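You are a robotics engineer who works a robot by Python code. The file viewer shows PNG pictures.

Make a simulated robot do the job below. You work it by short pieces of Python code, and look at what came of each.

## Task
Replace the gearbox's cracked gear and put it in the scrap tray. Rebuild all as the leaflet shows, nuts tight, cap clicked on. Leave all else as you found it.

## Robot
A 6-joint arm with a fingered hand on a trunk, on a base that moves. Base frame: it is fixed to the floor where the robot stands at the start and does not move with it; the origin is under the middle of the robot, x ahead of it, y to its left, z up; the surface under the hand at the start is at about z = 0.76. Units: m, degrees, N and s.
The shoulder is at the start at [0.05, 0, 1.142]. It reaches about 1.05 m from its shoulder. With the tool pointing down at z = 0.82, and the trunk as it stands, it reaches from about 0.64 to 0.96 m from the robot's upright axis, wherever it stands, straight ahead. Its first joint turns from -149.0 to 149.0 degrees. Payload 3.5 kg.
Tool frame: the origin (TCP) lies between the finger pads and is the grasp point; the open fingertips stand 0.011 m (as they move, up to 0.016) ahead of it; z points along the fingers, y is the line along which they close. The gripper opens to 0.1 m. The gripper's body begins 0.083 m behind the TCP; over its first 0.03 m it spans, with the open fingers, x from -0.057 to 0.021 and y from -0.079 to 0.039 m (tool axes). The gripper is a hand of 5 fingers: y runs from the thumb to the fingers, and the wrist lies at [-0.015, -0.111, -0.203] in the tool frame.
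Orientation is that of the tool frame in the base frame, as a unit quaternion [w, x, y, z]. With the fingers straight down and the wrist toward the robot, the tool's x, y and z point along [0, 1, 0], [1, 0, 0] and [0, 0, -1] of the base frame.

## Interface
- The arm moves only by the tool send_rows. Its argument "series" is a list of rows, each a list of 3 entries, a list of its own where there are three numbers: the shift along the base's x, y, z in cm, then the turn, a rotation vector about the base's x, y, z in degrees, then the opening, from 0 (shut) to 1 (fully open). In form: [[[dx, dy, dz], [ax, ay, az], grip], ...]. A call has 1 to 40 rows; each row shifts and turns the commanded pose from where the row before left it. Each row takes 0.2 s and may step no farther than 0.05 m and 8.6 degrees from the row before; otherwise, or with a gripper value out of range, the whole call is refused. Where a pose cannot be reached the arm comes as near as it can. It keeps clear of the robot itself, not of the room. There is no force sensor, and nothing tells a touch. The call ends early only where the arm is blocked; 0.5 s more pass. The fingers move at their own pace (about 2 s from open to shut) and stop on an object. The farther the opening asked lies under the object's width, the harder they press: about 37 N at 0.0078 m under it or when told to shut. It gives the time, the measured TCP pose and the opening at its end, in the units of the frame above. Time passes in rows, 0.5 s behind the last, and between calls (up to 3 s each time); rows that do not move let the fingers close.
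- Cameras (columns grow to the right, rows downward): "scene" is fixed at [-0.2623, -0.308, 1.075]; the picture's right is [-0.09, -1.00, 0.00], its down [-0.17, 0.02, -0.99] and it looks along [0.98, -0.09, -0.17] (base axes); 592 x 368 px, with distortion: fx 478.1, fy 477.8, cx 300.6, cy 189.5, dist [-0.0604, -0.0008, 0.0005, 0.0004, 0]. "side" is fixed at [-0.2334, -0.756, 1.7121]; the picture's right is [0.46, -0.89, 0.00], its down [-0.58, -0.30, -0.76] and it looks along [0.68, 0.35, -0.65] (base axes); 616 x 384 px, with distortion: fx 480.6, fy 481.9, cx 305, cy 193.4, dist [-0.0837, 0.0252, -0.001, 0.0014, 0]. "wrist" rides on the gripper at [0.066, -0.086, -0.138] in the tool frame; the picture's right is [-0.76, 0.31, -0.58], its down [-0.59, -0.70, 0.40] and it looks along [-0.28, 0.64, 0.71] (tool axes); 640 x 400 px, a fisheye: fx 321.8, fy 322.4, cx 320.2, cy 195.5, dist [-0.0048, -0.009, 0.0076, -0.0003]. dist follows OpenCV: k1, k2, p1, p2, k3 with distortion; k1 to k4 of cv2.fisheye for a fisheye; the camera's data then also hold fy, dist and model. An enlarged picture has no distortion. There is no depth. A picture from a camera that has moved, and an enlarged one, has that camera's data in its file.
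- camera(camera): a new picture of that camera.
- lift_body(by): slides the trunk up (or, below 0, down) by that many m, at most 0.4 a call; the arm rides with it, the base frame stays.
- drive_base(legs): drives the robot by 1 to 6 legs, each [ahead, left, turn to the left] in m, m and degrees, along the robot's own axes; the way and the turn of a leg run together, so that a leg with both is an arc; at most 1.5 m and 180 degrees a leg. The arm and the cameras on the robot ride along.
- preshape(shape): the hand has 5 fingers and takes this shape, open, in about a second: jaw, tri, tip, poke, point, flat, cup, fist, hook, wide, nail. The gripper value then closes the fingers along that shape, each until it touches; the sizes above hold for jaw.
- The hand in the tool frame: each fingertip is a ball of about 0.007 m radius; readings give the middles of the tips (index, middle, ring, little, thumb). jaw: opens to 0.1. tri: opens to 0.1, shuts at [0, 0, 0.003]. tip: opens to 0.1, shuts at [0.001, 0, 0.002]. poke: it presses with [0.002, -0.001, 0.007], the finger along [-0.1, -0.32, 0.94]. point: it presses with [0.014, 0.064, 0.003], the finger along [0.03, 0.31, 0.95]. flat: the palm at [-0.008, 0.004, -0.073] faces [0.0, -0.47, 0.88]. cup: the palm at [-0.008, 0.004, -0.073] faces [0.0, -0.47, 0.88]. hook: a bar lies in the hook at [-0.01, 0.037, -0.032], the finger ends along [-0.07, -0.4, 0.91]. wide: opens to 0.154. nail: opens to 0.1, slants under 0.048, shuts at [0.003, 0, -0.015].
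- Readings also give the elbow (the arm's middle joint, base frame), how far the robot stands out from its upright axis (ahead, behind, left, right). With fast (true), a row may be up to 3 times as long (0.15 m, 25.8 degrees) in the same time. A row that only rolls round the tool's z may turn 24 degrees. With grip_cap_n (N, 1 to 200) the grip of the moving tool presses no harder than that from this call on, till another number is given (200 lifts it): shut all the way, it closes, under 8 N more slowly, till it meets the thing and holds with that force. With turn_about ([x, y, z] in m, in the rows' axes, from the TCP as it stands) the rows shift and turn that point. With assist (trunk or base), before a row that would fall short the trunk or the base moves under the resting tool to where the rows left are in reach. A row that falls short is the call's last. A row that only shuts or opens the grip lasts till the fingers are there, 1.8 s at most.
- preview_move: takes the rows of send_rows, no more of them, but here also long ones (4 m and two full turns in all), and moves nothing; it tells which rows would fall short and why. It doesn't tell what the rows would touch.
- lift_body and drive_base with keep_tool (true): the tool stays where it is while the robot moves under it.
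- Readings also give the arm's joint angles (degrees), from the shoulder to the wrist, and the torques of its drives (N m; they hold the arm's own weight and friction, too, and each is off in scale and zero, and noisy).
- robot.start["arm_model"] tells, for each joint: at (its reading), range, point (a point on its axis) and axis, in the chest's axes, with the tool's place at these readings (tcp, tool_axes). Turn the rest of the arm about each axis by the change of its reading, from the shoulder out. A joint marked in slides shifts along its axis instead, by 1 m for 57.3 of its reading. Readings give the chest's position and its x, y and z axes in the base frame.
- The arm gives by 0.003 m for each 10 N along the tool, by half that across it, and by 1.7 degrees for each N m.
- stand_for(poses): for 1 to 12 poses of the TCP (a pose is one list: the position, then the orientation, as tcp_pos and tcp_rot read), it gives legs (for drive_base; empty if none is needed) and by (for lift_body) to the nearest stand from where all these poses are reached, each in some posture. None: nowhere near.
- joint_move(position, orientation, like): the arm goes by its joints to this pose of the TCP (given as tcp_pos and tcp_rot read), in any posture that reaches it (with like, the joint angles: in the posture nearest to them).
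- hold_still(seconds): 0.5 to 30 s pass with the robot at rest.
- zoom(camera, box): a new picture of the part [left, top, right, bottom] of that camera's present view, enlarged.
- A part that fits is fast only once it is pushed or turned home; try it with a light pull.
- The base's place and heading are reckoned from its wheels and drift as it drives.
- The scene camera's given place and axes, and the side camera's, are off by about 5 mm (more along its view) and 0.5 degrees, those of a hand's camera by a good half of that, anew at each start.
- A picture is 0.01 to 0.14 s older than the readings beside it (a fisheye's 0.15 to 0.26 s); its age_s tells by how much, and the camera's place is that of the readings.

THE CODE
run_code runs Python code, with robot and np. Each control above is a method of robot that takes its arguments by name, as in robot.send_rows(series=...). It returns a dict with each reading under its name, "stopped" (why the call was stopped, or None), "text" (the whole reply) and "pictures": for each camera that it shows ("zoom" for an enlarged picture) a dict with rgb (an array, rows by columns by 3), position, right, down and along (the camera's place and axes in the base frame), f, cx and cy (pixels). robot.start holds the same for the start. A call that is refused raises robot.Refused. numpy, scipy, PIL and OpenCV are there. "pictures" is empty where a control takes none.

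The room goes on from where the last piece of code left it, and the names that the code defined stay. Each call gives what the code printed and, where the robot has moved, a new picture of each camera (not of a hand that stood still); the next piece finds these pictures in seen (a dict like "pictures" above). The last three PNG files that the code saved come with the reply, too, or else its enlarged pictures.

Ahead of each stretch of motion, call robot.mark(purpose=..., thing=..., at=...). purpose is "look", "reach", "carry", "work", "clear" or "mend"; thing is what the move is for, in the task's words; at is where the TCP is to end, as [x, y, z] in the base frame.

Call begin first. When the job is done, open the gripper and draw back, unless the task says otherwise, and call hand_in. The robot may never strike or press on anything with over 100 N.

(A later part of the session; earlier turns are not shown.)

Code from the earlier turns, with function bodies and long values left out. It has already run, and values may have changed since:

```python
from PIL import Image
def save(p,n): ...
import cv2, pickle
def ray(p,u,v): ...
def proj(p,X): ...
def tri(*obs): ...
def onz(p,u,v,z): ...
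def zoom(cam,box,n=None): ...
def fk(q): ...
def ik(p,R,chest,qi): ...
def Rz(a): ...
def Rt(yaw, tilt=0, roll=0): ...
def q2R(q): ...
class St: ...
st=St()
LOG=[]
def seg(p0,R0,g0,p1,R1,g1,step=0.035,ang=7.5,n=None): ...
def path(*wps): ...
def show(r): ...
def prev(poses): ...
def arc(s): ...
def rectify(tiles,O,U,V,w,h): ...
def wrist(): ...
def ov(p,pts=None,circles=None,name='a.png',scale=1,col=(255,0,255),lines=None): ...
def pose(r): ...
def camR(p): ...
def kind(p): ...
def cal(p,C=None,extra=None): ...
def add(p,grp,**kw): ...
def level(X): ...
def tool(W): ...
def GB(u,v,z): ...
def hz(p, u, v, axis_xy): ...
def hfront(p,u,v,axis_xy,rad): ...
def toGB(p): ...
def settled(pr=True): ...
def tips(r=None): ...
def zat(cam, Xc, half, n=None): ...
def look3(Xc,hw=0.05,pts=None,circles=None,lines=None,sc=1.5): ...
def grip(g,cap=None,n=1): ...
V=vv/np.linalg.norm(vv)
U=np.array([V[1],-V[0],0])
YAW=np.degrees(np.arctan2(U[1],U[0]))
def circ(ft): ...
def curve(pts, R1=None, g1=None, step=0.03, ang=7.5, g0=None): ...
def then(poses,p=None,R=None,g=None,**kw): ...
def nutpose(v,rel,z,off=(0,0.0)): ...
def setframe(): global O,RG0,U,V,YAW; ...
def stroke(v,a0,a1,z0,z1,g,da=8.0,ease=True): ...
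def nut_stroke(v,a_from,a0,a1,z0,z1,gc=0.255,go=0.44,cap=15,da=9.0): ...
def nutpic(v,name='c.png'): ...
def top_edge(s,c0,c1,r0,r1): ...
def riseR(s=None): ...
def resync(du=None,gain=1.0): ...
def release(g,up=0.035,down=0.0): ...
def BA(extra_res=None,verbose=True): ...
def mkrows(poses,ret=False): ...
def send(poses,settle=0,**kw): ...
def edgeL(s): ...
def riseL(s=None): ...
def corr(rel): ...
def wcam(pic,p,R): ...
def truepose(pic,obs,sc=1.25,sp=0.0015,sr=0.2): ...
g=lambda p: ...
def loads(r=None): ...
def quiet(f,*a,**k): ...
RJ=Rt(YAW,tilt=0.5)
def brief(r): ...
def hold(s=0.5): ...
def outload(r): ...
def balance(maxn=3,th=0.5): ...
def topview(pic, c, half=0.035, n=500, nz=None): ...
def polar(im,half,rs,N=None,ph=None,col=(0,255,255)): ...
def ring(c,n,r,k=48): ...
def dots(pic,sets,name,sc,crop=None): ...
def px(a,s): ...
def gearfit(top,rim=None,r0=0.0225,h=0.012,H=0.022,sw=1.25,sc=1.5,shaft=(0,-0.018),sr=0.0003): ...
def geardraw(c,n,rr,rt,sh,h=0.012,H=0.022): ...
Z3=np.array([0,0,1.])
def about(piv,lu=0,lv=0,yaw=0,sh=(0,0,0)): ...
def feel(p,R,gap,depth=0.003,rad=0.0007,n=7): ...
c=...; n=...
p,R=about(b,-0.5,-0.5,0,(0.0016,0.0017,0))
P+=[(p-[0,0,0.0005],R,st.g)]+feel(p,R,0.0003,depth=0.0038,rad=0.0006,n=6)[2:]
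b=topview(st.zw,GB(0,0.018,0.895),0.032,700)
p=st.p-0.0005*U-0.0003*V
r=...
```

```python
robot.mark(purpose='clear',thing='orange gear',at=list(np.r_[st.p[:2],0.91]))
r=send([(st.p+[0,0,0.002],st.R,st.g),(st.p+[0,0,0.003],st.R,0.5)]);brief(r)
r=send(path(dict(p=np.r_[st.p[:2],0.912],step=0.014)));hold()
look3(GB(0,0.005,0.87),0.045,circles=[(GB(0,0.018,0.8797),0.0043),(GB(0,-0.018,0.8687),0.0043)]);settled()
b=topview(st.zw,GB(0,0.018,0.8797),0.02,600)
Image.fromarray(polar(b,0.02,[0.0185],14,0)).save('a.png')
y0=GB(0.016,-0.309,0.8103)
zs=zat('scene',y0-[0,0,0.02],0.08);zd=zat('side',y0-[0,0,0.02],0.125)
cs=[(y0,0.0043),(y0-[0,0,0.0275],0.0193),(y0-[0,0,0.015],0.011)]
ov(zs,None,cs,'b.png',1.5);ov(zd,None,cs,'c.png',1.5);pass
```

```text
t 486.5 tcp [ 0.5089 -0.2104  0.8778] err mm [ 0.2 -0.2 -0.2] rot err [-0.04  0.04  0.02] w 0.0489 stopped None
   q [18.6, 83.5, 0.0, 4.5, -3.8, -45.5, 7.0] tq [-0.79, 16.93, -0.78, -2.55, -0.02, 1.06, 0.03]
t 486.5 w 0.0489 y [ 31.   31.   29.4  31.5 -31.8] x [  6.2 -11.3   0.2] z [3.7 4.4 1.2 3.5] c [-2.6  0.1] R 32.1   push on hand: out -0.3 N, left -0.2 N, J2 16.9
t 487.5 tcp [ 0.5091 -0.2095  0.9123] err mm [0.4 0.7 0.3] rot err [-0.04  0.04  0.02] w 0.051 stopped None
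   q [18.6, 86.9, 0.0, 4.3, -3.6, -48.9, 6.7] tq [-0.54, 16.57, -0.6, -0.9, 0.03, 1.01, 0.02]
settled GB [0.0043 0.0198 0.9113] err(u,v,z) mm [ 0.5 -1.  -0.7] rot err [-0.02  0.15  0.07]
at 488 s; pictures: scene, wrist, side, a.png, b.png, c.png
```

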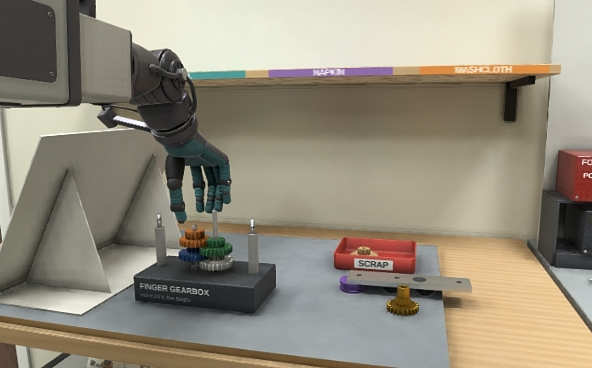

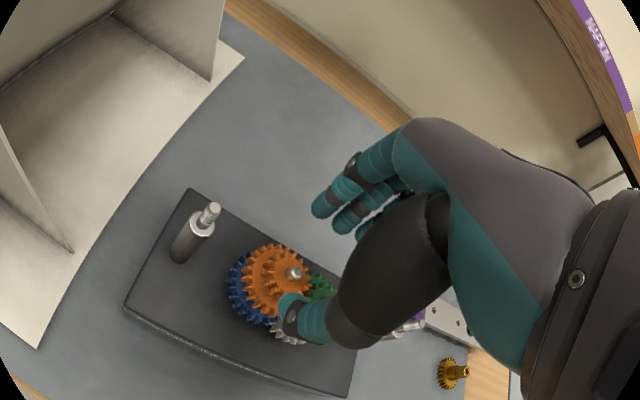

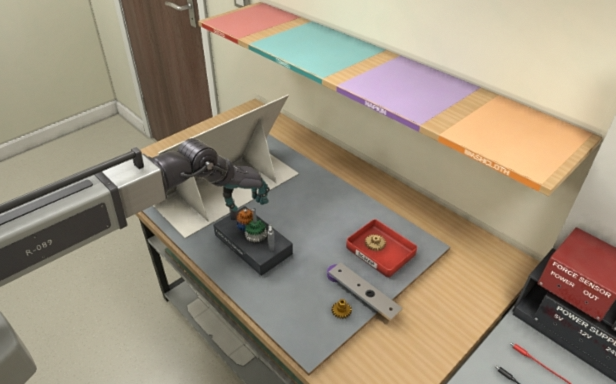

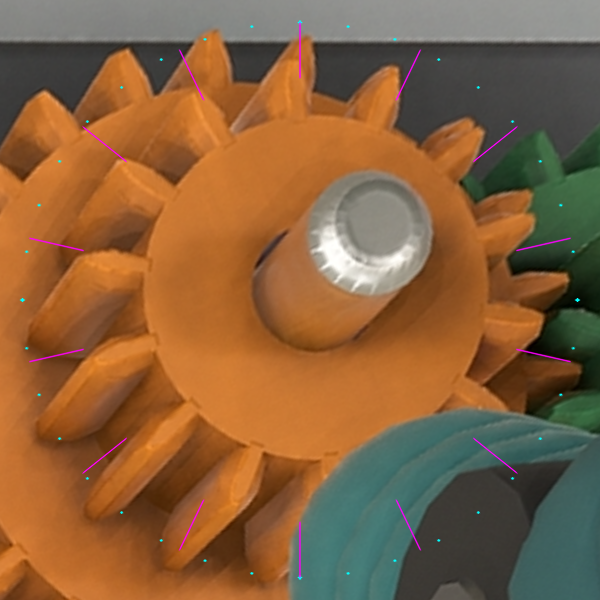

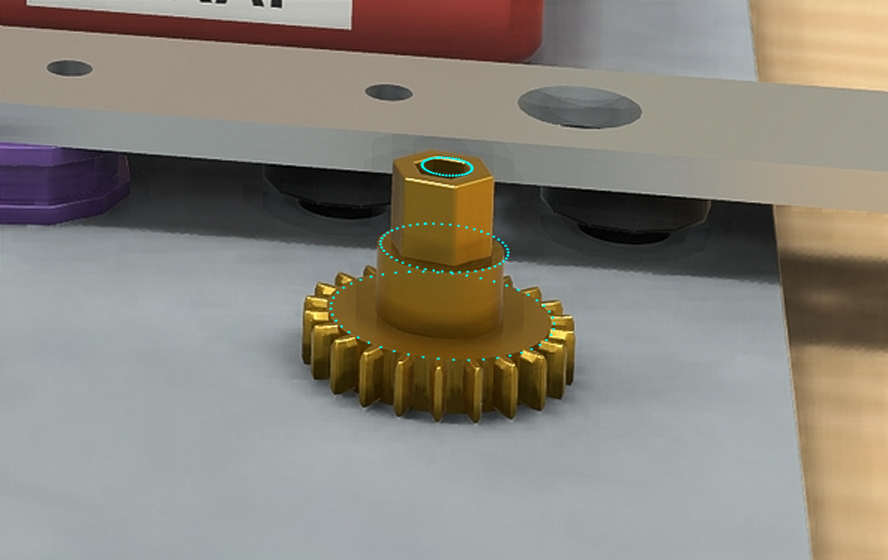

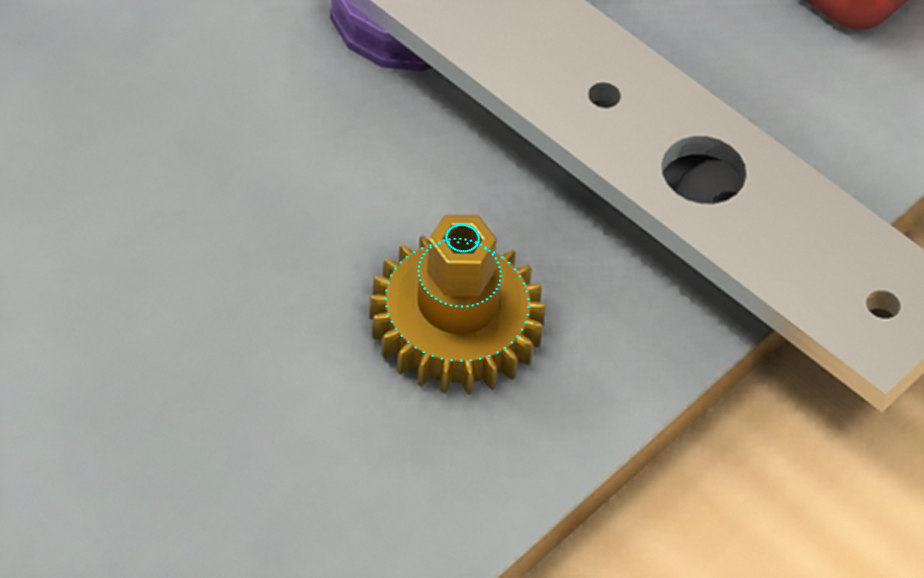

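```python
for i,(p,R,g,r) in enumerate(LOG):
    q=toGB(p)
    if 255<r['t']<345: print(i,r['t'],q.round(4),g,r['width'],r['shape'],'J2',r['joint torques'][1],'J4',r['joint torques'][3],'J6',r['joint torques'][5],np.round(np.array(r['fingertips'])[[0,1,4],1]*1000,1))
```

```text
61 255.2 [0.0005 0.     0.9003] 0.395 0.0415 tri J2 16.86 J4 -2.7 J6 0.69 [ 29.   28.5 -27.7]
62 257.3 [0.001  0.001  0.8885] 0.395 0.0408 tri J2 15.83 J4 -1.77 J6 1.04 [ 27.8  26.9 -28.3]
63 258.2 [0.001  0.001  0.8885] 0.355 0.0363 tri J2 16.44 J4 -1.98 J6 1.01 [ 26.3  26.1 -27.1]
64 259.7 [0.001  0.001  0.8955] 0.355 0.0363 tri J2 17.7 J4 -2.66 J6 1.22 [ 26.3  26.4 -27.8]
65 262.6 [0.001  0.001  0.9405] 0.355 0.0376 tri J2 17.5 J4 0.15 J6 1.23 [ 26.3  26.4 -27.8]
66 268.7 [ 0.0905 -0.3128  0.7968] 0.355 0.0371 tri J2 22.58 J4 -5.19 J6 0.95 [ 26.3  26.4 -27.8]
67 270.9 [ 0.0905 -0.3128  0.8318] 0.56 0.0575 tri J2 21.78 J4 -3.8 J6 0.74 [ 35.7  35.6 -35.9]
68 274.9 [-0.    -0.018  0.91 ] 0.36 0.0359 tri J2 16.6 J4 -1.48 J6 1.0 [ 25.2  24.7 -25.8]
69 277.8 [ 0.     -0.018   0.8905] 0.155 0.0196 tri J2 16.59 J4 -0.27 J6 1.26 [ 11.3  11.9 -12.9]
70 279.7 [ 0.     -0.018   0.9045] 0.155 0.0098 tri J2 16.94 J4 -1.66 J6 1.03 [ 10.   11.5 -14.1]
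71 281.3 [ 0.     -0.018   0.9045] 0.1 0.0093 tri J2 16.37 J4 -1.98 J6 0.78 [ 10.   11.5 -14.1]
72 282.6 [ 0.     -0.018   0.9125] 0.1 0.0092 tri J2 15.49 J4 -0.75 J6 0.89 [ 10.4  11.7 -14.1]
73 285.0 [-0.0007 -0.0186  0.8795] 0.58 0.0598 tri J2 16.45 J4 -2.79 J6 1.05 [ 35.2  36.1 -35.6]
74 286.3 [-0.0007 -0.0186  0.8795] 0.39 0.0391 tri J2 15.68 J4 -3.38 J6 0.55 [ 25.7  27.2 -28.8]
75 289.2 [-0.0007 -0.0186  0.8925] 0.3 0.0252 tri J2 17.1 J4 -1.93 J6 0.97 [ 20.6  22.5 -22.7]
76 291.1 [-0.0014 -0.0186  0.8725] 0.56 0.055 tri J2 16.71 J4 -3.24 J6 1.01 [ 34.6  35.1 -35.9]
77 292.6 [-0.0014 -0.0186  0.8725] 0.38 0.0381 tri J2 16.58 J4 -3.77 J6 1.05 [ 23.6  23.5 -27. ]
78 294.6 [-0.0014 -0.0186  0.8885] 0.38 0.0324 tri J2 16.0 J4 -2.02 J6 0.98 [ 23.1  22.4 -26.3]
79 296.4 [-0.0007 -0.019   0.8685] 0.56 0.0559 tri J2 17.09 J4 -3.47 J6 0.98 [ 34.6  34.8 -36.5]
80 298.0 [-0.0007 -0.019   0.8685] 0.31 0.0296 tri J2 16.82 J4 -3.39 J6 1.21 [ 16.9  17.  -20.8]
81 300.8 [-0.0012 -0.0202  0.8885] 0.31 0.024 tri J2 17.92 J4 -5.47 J6 0.7 [ 18.   16.3 -24.6]
82 303.0 [-0.0012 -0.0202  0.8885] 0.36 0.038 tri J2 15.76 J4 -2.12 J6 0.89 [ 24.8  25.5 -24.6]
83 305.1 [-0.001  -0.0184  0.8775] 0.54 0.0529 tri J2 17.21 J4 -3.21 J6 1.01 [ 34.1  33.4 -35.4]
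84 306.2 [-0.001  -0.0184  0.8775] 0.0 0.0392 tri J2 14.94 J4 -5.0 J6 0.27 [ 21.2  25.  -34.4]
85 309.1 [ 0.0005 -0.019   0.8775] 0.0 0.0342 tri J2 15.99 J4 -3.59 J6 0.77 [ 19.2  21.3 -28.5]
86 310.0 [ 0.002  -0.0195  0.8775] 0.0 0.0328 tri J2 15.51 J4 -3.26 J6 0.67 [ 18.3  21.2 -27.5]
87 311.4 [ 0.002  -0.0195  0.8935] 0.0 0.0288 tri J2 17.79 J4 -1.9 J6 1.19 [ 16.6  17.5 -25.9]
88 313.4 [ 0.002  -0.0195  0.9225] 0.0 0.0263 tri J2 18.21 J4 -0.71 J6 1.22 [ 16.   16.8 -27.2]
89 315.4 [ 0.002  -0.0203  0.9385] 0.0 0.0263 tri J2 17.46 J4 0.21 J6 1.2 [ 16.4  16.8 -27.3]
90 320.0 [-0.001  -0.31    0.7852] 0.0 0.0263 tri J2 17.37 J4 -5.36 J6 0.75 [ 16.4  16.8 -27.3]
91 322.7 [-0.001  -0.31    0.8352] 0.62 0.0643 tri J2 19.8 J4 -4.25 J6 0.71 [ 38.   37.5 -38.9]
92 326.8 [0.001 0.02  0.95 ] 1.0 0.0996 tri J2 17.06 J4 0.16 J6 0.98 [ 55.3  57.  -58. ]
93 329.4 [0.001 0.02  0.89 ] 0.5999999999999999 0.0675 jaw J2 17.29 J4 -2.47 J6 0.97 [ 37.3  38.2 -40.4]
94 332.0 [0.002  0.02   0.8668] 0.22 0.0424 jaw J2 16.59 J4 -3.73 J6 1.07 [ 23.6  24.3 -31.2]
95 333.8 [0.0035 0.02   0.8668] 0.22 0.033 jaw J2 17.18 J4 -3.5 J6 1.03 [ 21.5  20.8 -30. ]
96 334.5 [0.0035 0.02   0.8828] 0.22 0.0327 jaw J2 17.33 J4 -1.76 J6 1.17 [ 21.5  20.8 -30. ]
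97 336.8 [0.0035 0.02   0.9408] 0.22 0.0318 jaw J2 16.6 J4 -0.08 J6 1.02 [ 20.3  20.6 -30. ]
98 341.6 [-0.0015 -0.238   0.7842] 0.22 0.03 jaw J2 16.63 J4 -6.43 J6 0.5 [ 20.3  22.4 -28.8]
99 344.1 [-0.0015 -0.238   0.8292] 0.64 0.0634 jaw J2 18.1 J4 -4.43 J6 0.81 [ 39.1  39.4 -39.9]
at 488 s; pictures: none, as the robot has not moved
```

```python
u,v=0.016,-0.3088;q=toGB(st.p)
robot.mark(purpose='reach',thing='yellow gear',at=list(GB(u+0.0025,v+0.0022,0.794)))
P=curve([GB(q[0],q[1],0.952),GB(0.004,-0.05,0.955),GB(0.012,-0.2,0.945),GB(u+0.0025,v+0.0022,0.89),GB(u+0.0025,v+0.0022,0.822)],R1=RJ,g1=0.44,step=0.038)
print(np.array([toGB(p[0]) for p in P]).round(3))
r=send(P);hold()
st.zw=zat('wrist',GB(u,v,0.794),0.05);ov(st.zw,None,[(GB(u,v,0.8103),0.0043),(GB(u,v,0.7828),0.0193)],'a.png',1.25);settled()
b=topview(st.zw,GB(u,v,0.7828),0.032,700)
Image.fromarray(polar(b,0.032,[0.030],22,5.4)).save('c.png')
```

```text
[[ 0.004  0.021  0.929]
 [ 0.004  0.012  0.948]
 [ 0.004 -0.014  0.953]
 [ 0.004 -0.043  0.954]
 [ 0.006 -0.076  0.953]
 [ 0.007 -0.11   0.951]
 [ 0.009 -0.145  0.948]
 [ 0.011 -0.18   0.943]
 [ 0.013 -0.215  0.934]
 [ 0.015 -0.246  0.921]
 [ 0.017 -0.274  0.905]
 [ 0.018 -0.296  0.885]
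 [ 0.018 -0.306  0.861]
 [ 0.019 -0.307  0.839]
 [ 0.019 -0.307  0.822]]
t 492.2 tcp [ 0.4147 -0.5239  0.8211] err mm [ 1.1 -0.1 -0.9] rot err [-0.26 -0.11 -0.19] w 0.0447 stopped None
   q [49.0, 79.7, 0.0, 10.9, 23.7, -48.3, -40.6] tq [-1.05, 18.94, -0.8, -4.32, 0.4, 0.86, 0.06]
settled GB [ 0.0192 -0.3059  0.8209] err(u,v,z) mm [ 0.7  0.7 -1.1] rot err [-0.27 -0.22 -0.05]
at 493 s; pictures: scene, wrist, side, a.png, c.png
```

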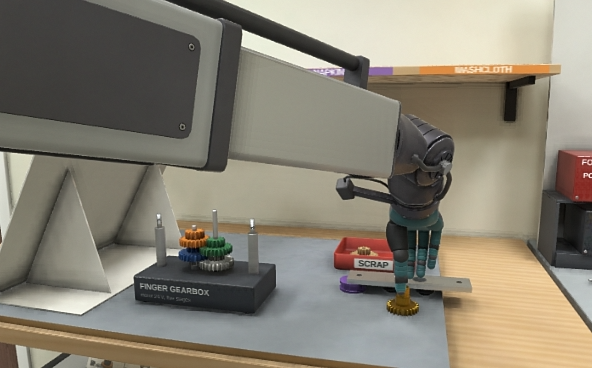

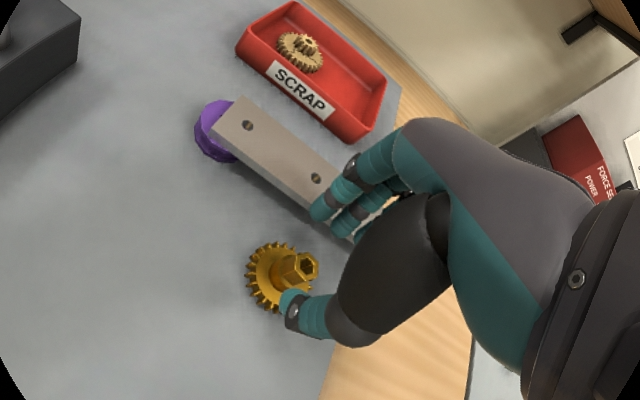

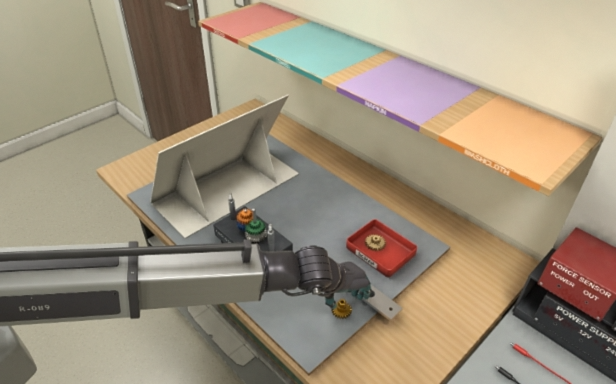

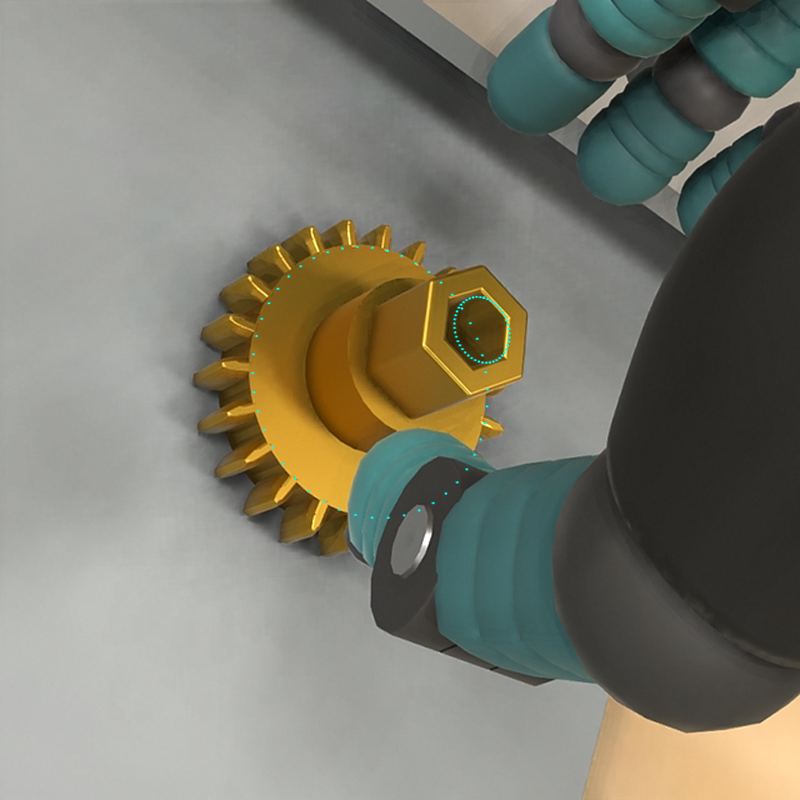

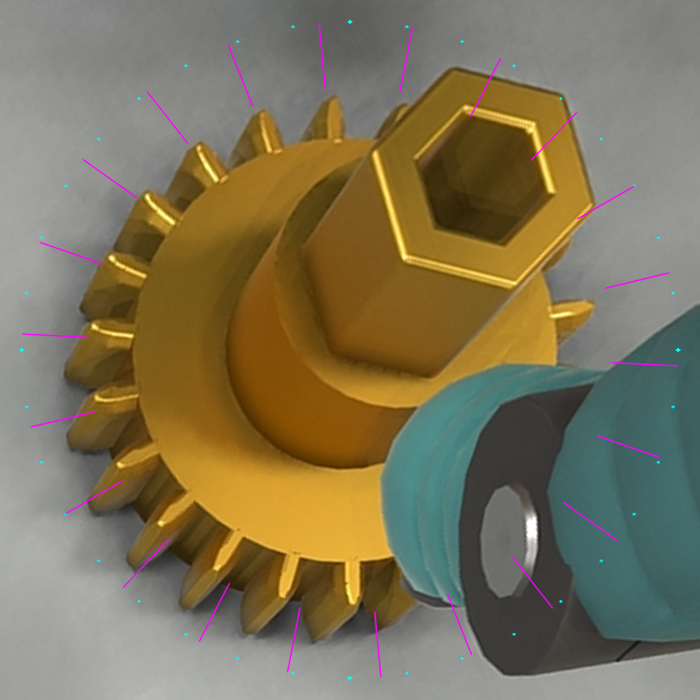

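```python
q=toGB(st.p)
r=send(path(dict(p=GB(q[0]-0.0005,q[1],0.80),step=0.011),dict(p=GB(q[0]-0.0005,q[1],0.7946),step=0.006)))
r=quiet(grip,0.04,cap=5); brief(r)
r=hold(0.5); brief(r)
robot.mark(purpose='carry',thing='yellow gear',at=list(GB(0.0025,-0.0165,0.891)))
r=send(path(dict(p=st.p+[0,0,0.012],step=0.006)));brief(r);hold()
look3(GB(u,v,0.805),0.05,circles=[(GB(u,v,0.8223),0.0043),(GB(u,v,0.7948),0.0193)]);settled()
```

```text
t 493.9 tcp [ 0.4146 -0.5229  0.7944] err mm [ 1.5  0.7 -0.2] rot err [-0.26 -0.11 -0.19] w 0.0447 stopped None
   q [49.0, 77.4, 0.0, 11.2, 24.7, -46.2, -42.0] tq [-0.69, 19.39, -0.71, -5.77, 0.41, 0.78, 0.06]
t 495.8 w 0.0175 y [ 11.3  10.5   7.1   9.1 -20.3] x [  5.9 -11.3  -0.2] z [2.8 4.5 0.8 2.1] c [-2.  -3.6] R 16.8   push on hand: out -0.3 N, left -0.2 N, J2 19.2
t 496.3 w 0.0128 y [ 11.3  10.4   4.2   6.7 -20. ] x [  5.9 -12.5  -0.2] z [2.8 3.7 1.3 3.1] c [-2.6 -3.3] R 16.9   push on hand: out -0.3 N, left 0.1 N, J2 18.5
t 497.1 tcp [ 0.4139 -0.5223  0.8049] err mm [ 0.8  1.3 -1.7] rot err [-0.11 -0.14  0.06] w 0.0156 stopped None
   q [49.0, 78.4, 0.0, 11.0, 24.3, -47.1, -41.4] tq [-0.5, 20.75, -0.72, -5.47, 0.56, 0.8, 0.02]
t 497.1 w 0.0156 y [ 11.3  10.9   4.    5.6 -20.4] x [  5.9 -11.2   0. ] z [2.8 4.2 0.6 2. ] c [-2.3 -3.6] R 17.0   push on hand: out 0.2 N, left 0.2 N, J2 20.8
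settled GB [ 0.0174 -0.3064  0.8059] err(u,v,z) mm [-0.5  0.2 -0.7] rot err [-0.2  -0.2   0.02]
at 498 s; pictures: scene, wrist, side, a.png, b.png, c.png
```

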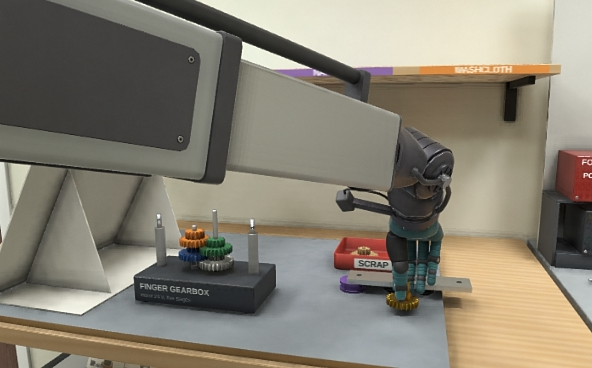

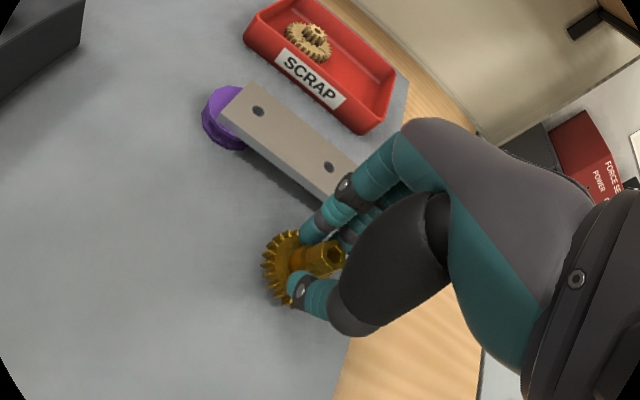

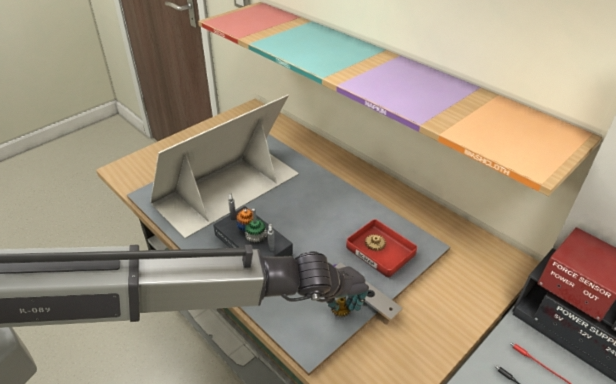

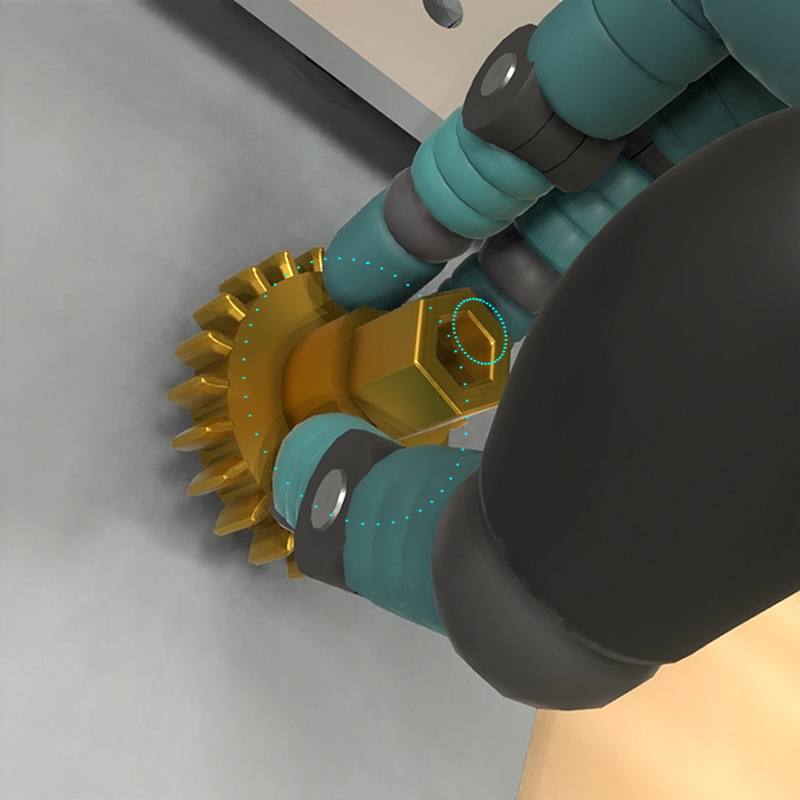

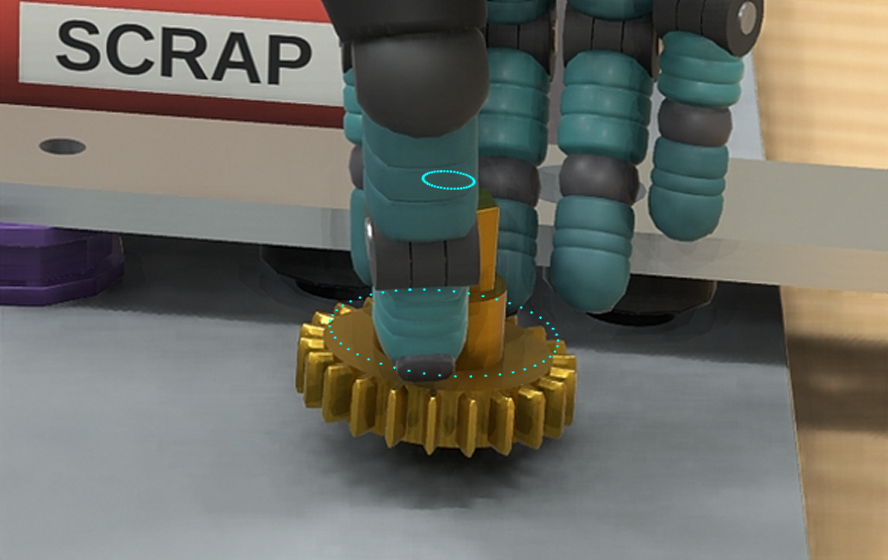

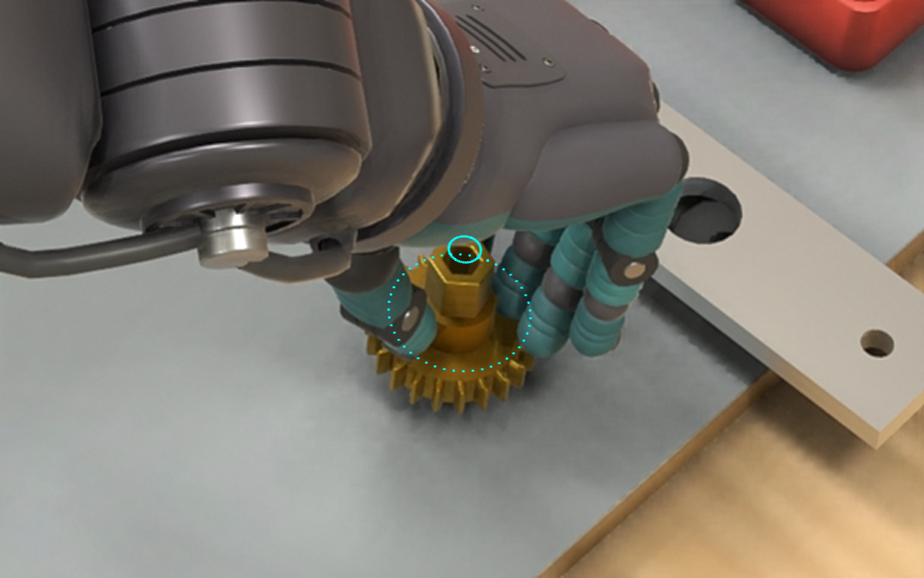

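```python
def wshift(a,b,Xc,half=0.008):
    # image shift (mm at the thing) of the patch around Xc between two enlarged pictures
    A=topview(a,Xc,half,160);B=topview(b,Xc,half,160)
    (dx,dy),_=cv2.phaseCorrelate(cv2.cvtColor(A,cv2.COLOR_RGB2GRAY).astype(np.float32),cv2.cvtColor(B,cv2.COLOR_RGB2GRAY).astype(np.float32))
    return dx*half*2000/160,dy*half*2000/160
def imshift(a,b,box):
    A=cv2.cvtColor(a['rgb'],cv2.COLOR_RGB2GRAY).astype(np.float32);B=cv2.cvtColor(b['rgb'],cv2.COLOR_RGB2GRAY).astype(np.float32)
    x0,y0,x1,y1=box;T=cv2.resize(A[y0:y1,x0:x1],None,fx=4,fy=4,interpolation=cv2.INTER_CUBIC);m=25
    Sg=cv2.resize(B[y0-m:y1+m,x0-m:x1+m],None,fx=4,fy=4,interpolation=cv2.INTER_CUBIC)
    res=cv2.matchTemplate(Sg,T,cv2.TM_CCOEFF_NORMED);_,mx,_,loc=cv2.minMaxLoc(res)
    return loc[0]/4-m,loc[1]/4-m,round(mx,2)
zs1=st.zs
r=hold(1.0);brief(r)
zs2=zat('scene',GB(u,v,0.805),0.078)
print('shift px (0.26 mm each)',imshift(zs1,zs2,(215,262,385,305)))
ov(zs2,None,[(GB(u,v,0.7948),0.0193)],'b.png',1.5);pass
```

```text
t 498.6 w 0.0107 y [ 10.7  10.4   3.1   5.3 -19.6] x [  7.4 -11.8   0.4] z [3.1 4.9 1.3 2.9] c [-2.  -3.1] R 16.7   push on hand: out 0.4 N, left 0.0 N, J2 20.6
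shift px (0.26 mm each) (0.0, 0.25, 0.99)
at 499 s; pictures: scene, wrist, side, b.png
```

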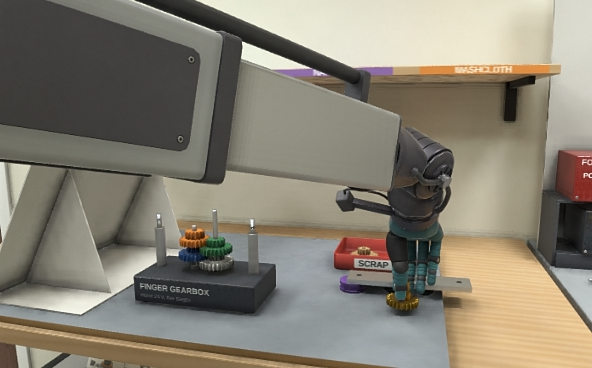

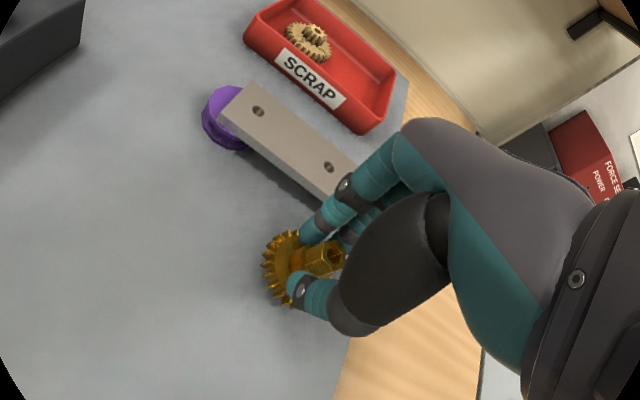

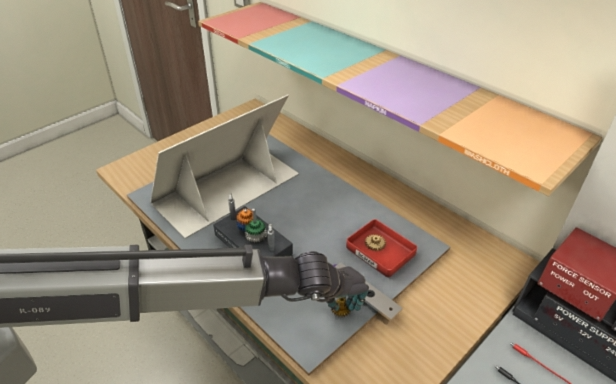

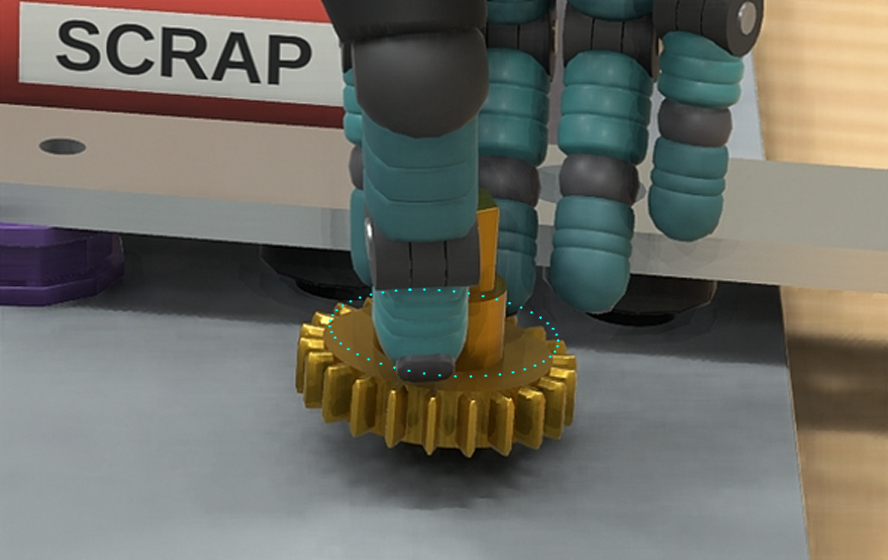

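```python
P=curve([GB(u+0.002,v+0.002,0.90),GB(0.01,-0.2,0.962),GB(0.0035,-0.03,0.965),GB(0.0035,-0.0163,0.958),GB(0.0035,-0.0163,0.9435)],R1=Rt(YAW+2.8,tilt=0.5),step=0.028)
print(np.array([toGB(p[0]) for p in P]).round(3))
r=send(P);brief(r);hold()
look3(GB(0,-0.018,0.928),0.05,circles=[(GB(0,-0.018,0.9565),0.0043)]);settled()
```

```text
[[ 0.018 -0.307  0.82 ]
 [ 0.018 -0.307  0.836]
 [ 0.018 -0.307  0.855]
 [ 0.018 -0.303  0.876]
 [ 0.017 -0.292  0.897]
 [ 0.016 -0.275  0.916]
 [ 0.014 -0.253  0.931]
 [ 0.012 -0.229  0.943]
 [ 0.011 -0.202  0.952]
 [ 0.009 -0.175  0.958]
 [ 0.008 -0.148  0.962]
 [ 0.007 -0.121  0.963]
 [ 0.006 -0.096  0.964]
 [ 0.005 -0.072  0.964]
 [ 0.004 -0.051  0.964]
 [ 0.004 -0.031  0.963]
 [ 0.003 -0.018  0.956]
 [ 0.003 -0.016  0.944]]
t 502.5 tcp [ 0.4967 -0.2421  0.9422] err mm [ 0.6  3.  -1.3] rot err [ 0.07 -0.   -0.19] w 0.0106 stopped None
   q [23.5, 90.3, 0.0, 4.6, 5.3, -53.2, -8.6] tq [-0.64, 18.28, -0.7, 0.12, 0.27, 1.15, 0.05]
t 502.5 w 0.0106 y [ 10.7  10.4   3.2   5.3 -19.6] x [  7.4 -11.8   0.4] z [3.1 4.9 1.  2.9] c [-2.  -3.1] R 16.7   push on hand: out 0.1 N, left 0.0 N, J2 18.3
settled GB [ 0.0027 -0.0158  0.9433] err(u,v,z) mm [-0.8  0.5 -0.2] rot err [ 0.06  0.13 -0.01]
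at 503 s; pictures: scene, wrist, side, a.png, b.png, c.png
```

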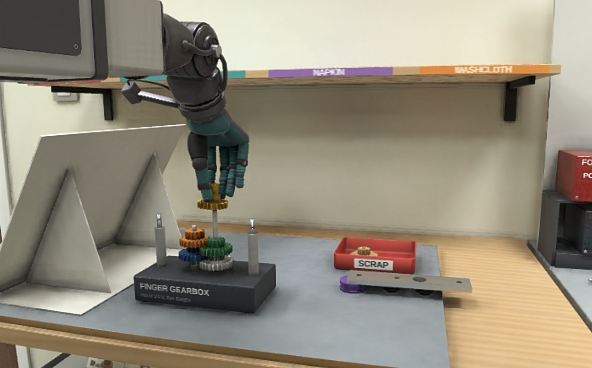

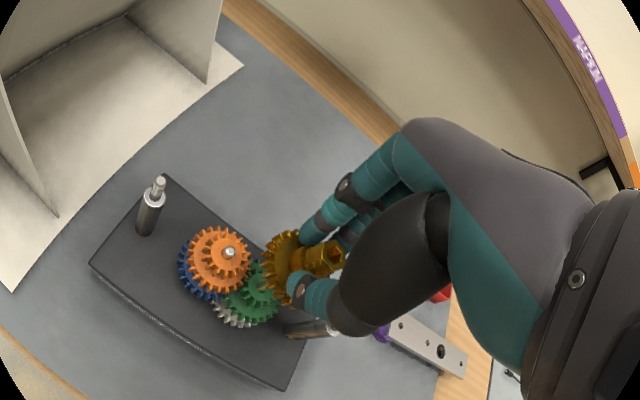

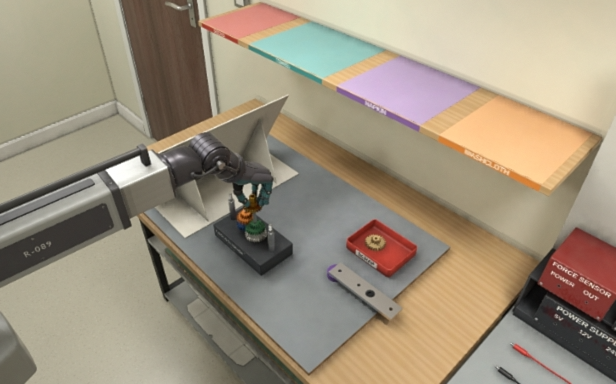

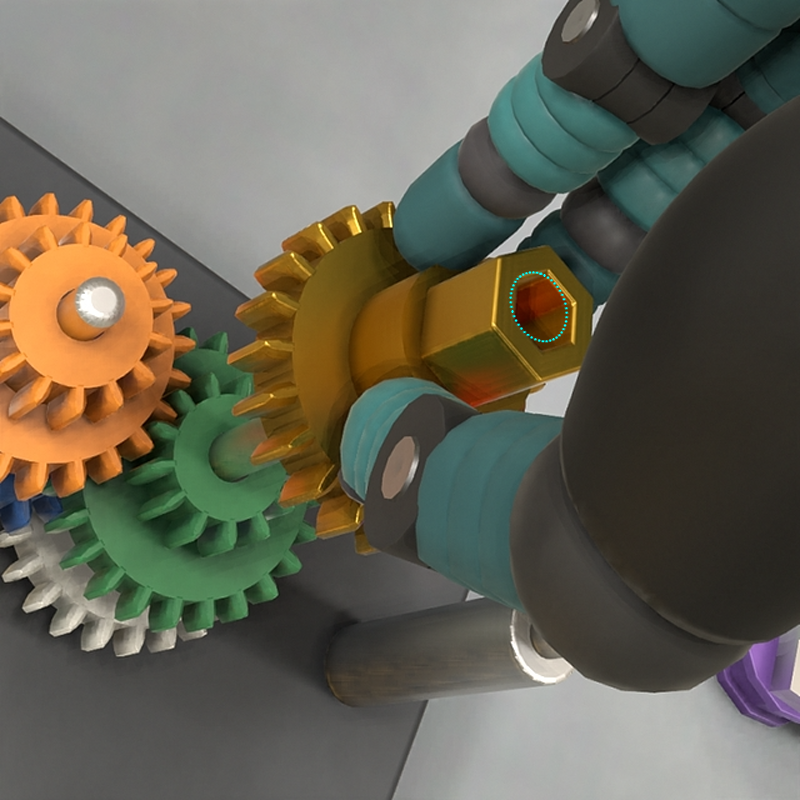

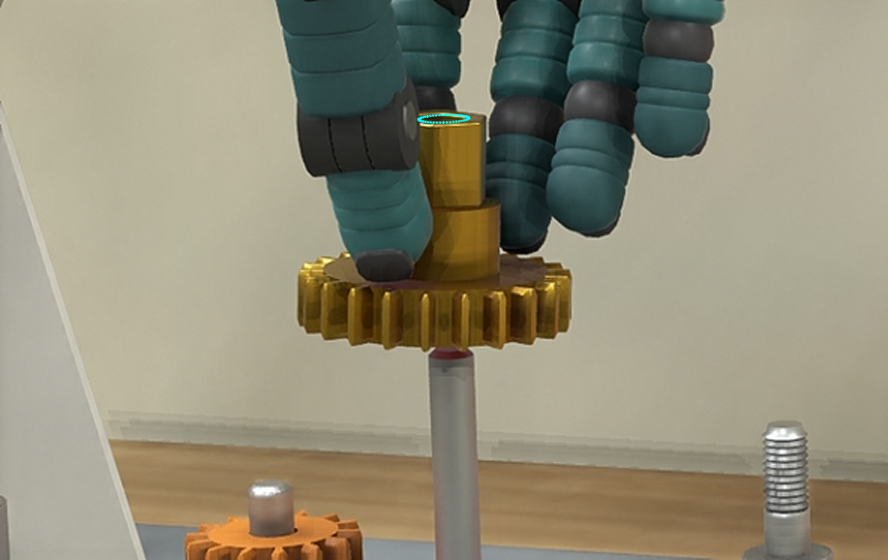

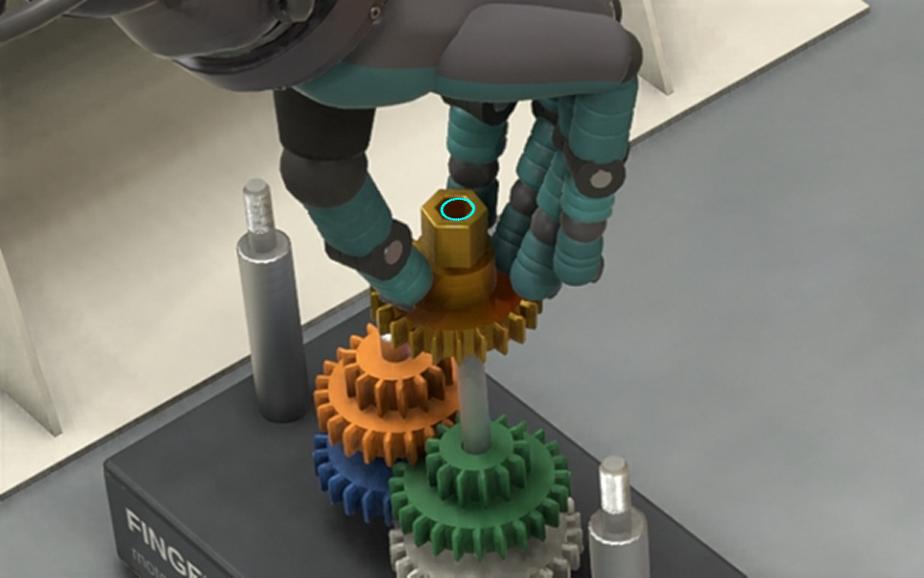

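```python
st.zw=truepose(st.zw,[(GB(-0.0003,0.018,0.8882),(101,301)),(GB(0,-0.018,0.8687),(236,454))])
c,n=gearfit({'w':(542,311),'s':(442,119),'d':(455,208)},{'w':[(293,345),(300,300),(318,265),(345,240),(375,229),(296,390),(308,430),(330,468)]},r0=0.0193,h=0.0275,H=0.0375,shaft=(0,-0.018))
geardraw(c,n,0.0193,0.0236,(0,-0.018,0.915),h=0.0275,H=0.0375)
```

```text
true GB [ 0.0031 -0.0142  0.942 ] true-cmd mm [-0.4  2.1 -1.5] res [ 0.7 -0.1 -1.1  0.1]
top bore GB [-0.     -0.0172  0.9561] [0.0005, 0.0006, 0.0001]
top [-0.0002 -0.0175  0.9564] lean(u,v) deg [ 0.3 -1. ] r 0.0195 bottom [-0.0004 -0.0168  0.9189] off mm [-0.4  1.2] wrist off [ 0.  -0.7  0.4] cost 5.3
at 503 s; pictures: a.png, b.png, c.png
```

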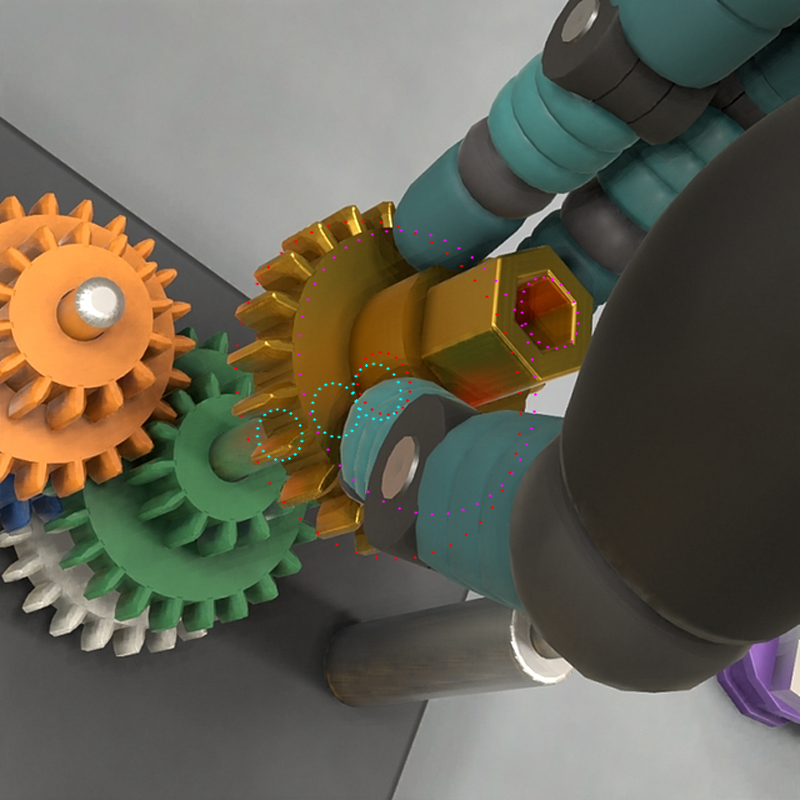

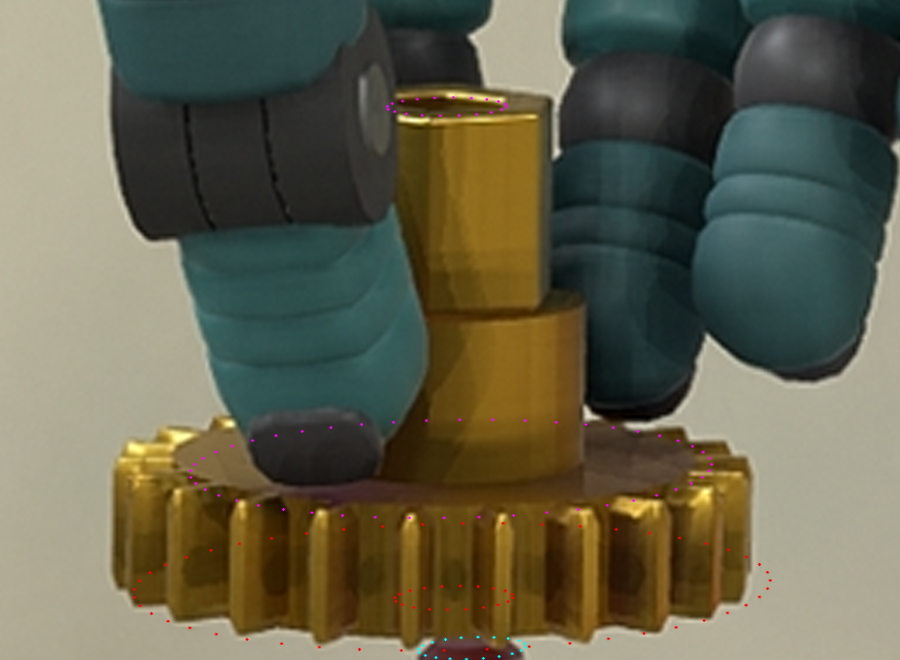

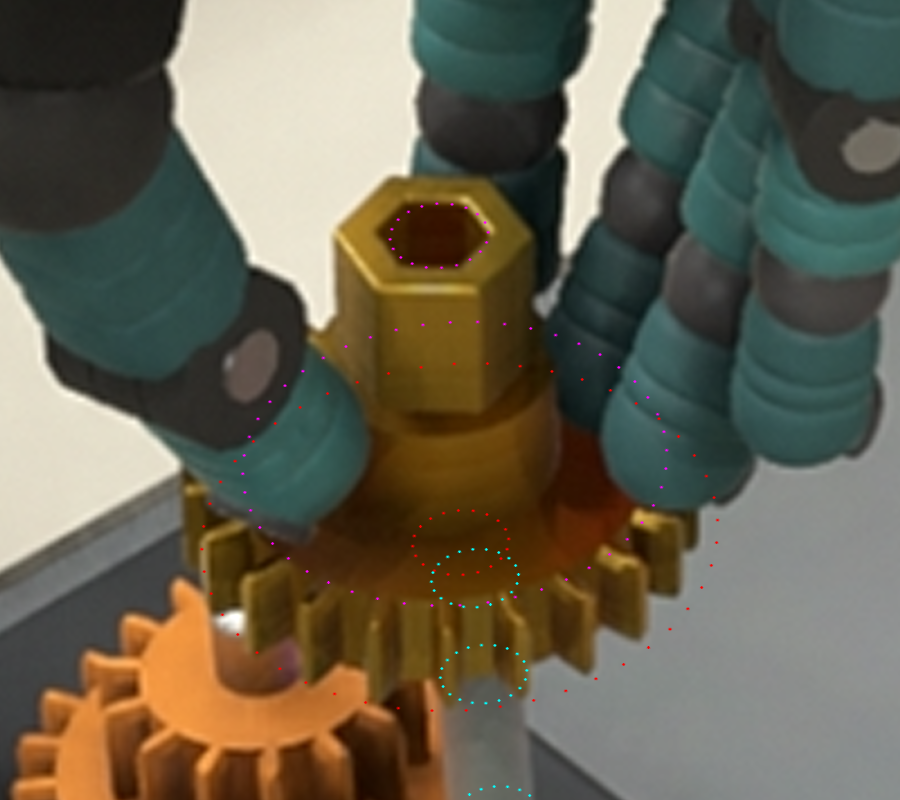

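```python
b=GB(-0.0017,-0.0155,0.919)
p,R=about(b,-1.5,2.3,0,(0.0014,-0.0026,-0.0025))
r=send(path(dict(p=p,R=R,n=3)));hold()
look3(GB(0,-0.018,0.925),0.05);settled()
def axisdraw(sh,zs_,rs,crop_z,name=('b.png','c.png')):
    sets=[(ring(GB(sh[0],sh[1],z),Z3,r,48 if r>0.006 else 20),(0,255,255) if r<0.0041 else (255,0,255)) for z,r in zip(zs_,rs)]
    dots(st.zw,sets,'a.png',1.25);dots(st.zs,sets,name[0],3.5,(GB(sh[0],sh[1],crop_z),450,400));dots(st.zd,sets,name[1],4.5,(GB(sh[0],sh[1],crop_z),450,400))
SB=(-0.00035,-0.01805);SA=(-0.00035,0.01785)
axisdraw(SB,[0.905,0.895,0.9175,0.9255,0.954],[0.004,0.004,0.0238,0.0238,0.0044],0.925)
```

```text
t 504.3 tcp [ 0.4966 -0.2447  0.9403] err mm [ 0.3  2.2 -0.8] rot err [-0.01 -0.26 -0.13] w 0.0106 stopped None
   q [23.0, 89.8, 0.0, 4.2, 2.8, -50.8, -8.3] tq [-0.65, 17.96, -0.59, 0.33, 0.11, 1.18, 0.07]
settled GB [ 0.0035 -0.0173  0.9405] err(u,v,z) mm [-0.8  0.6 -0.6] rot err [-0.14 -0.18 -0.07]
at 505 s; pictures: scene, wrist, side, a.png, b.png, c.png
```

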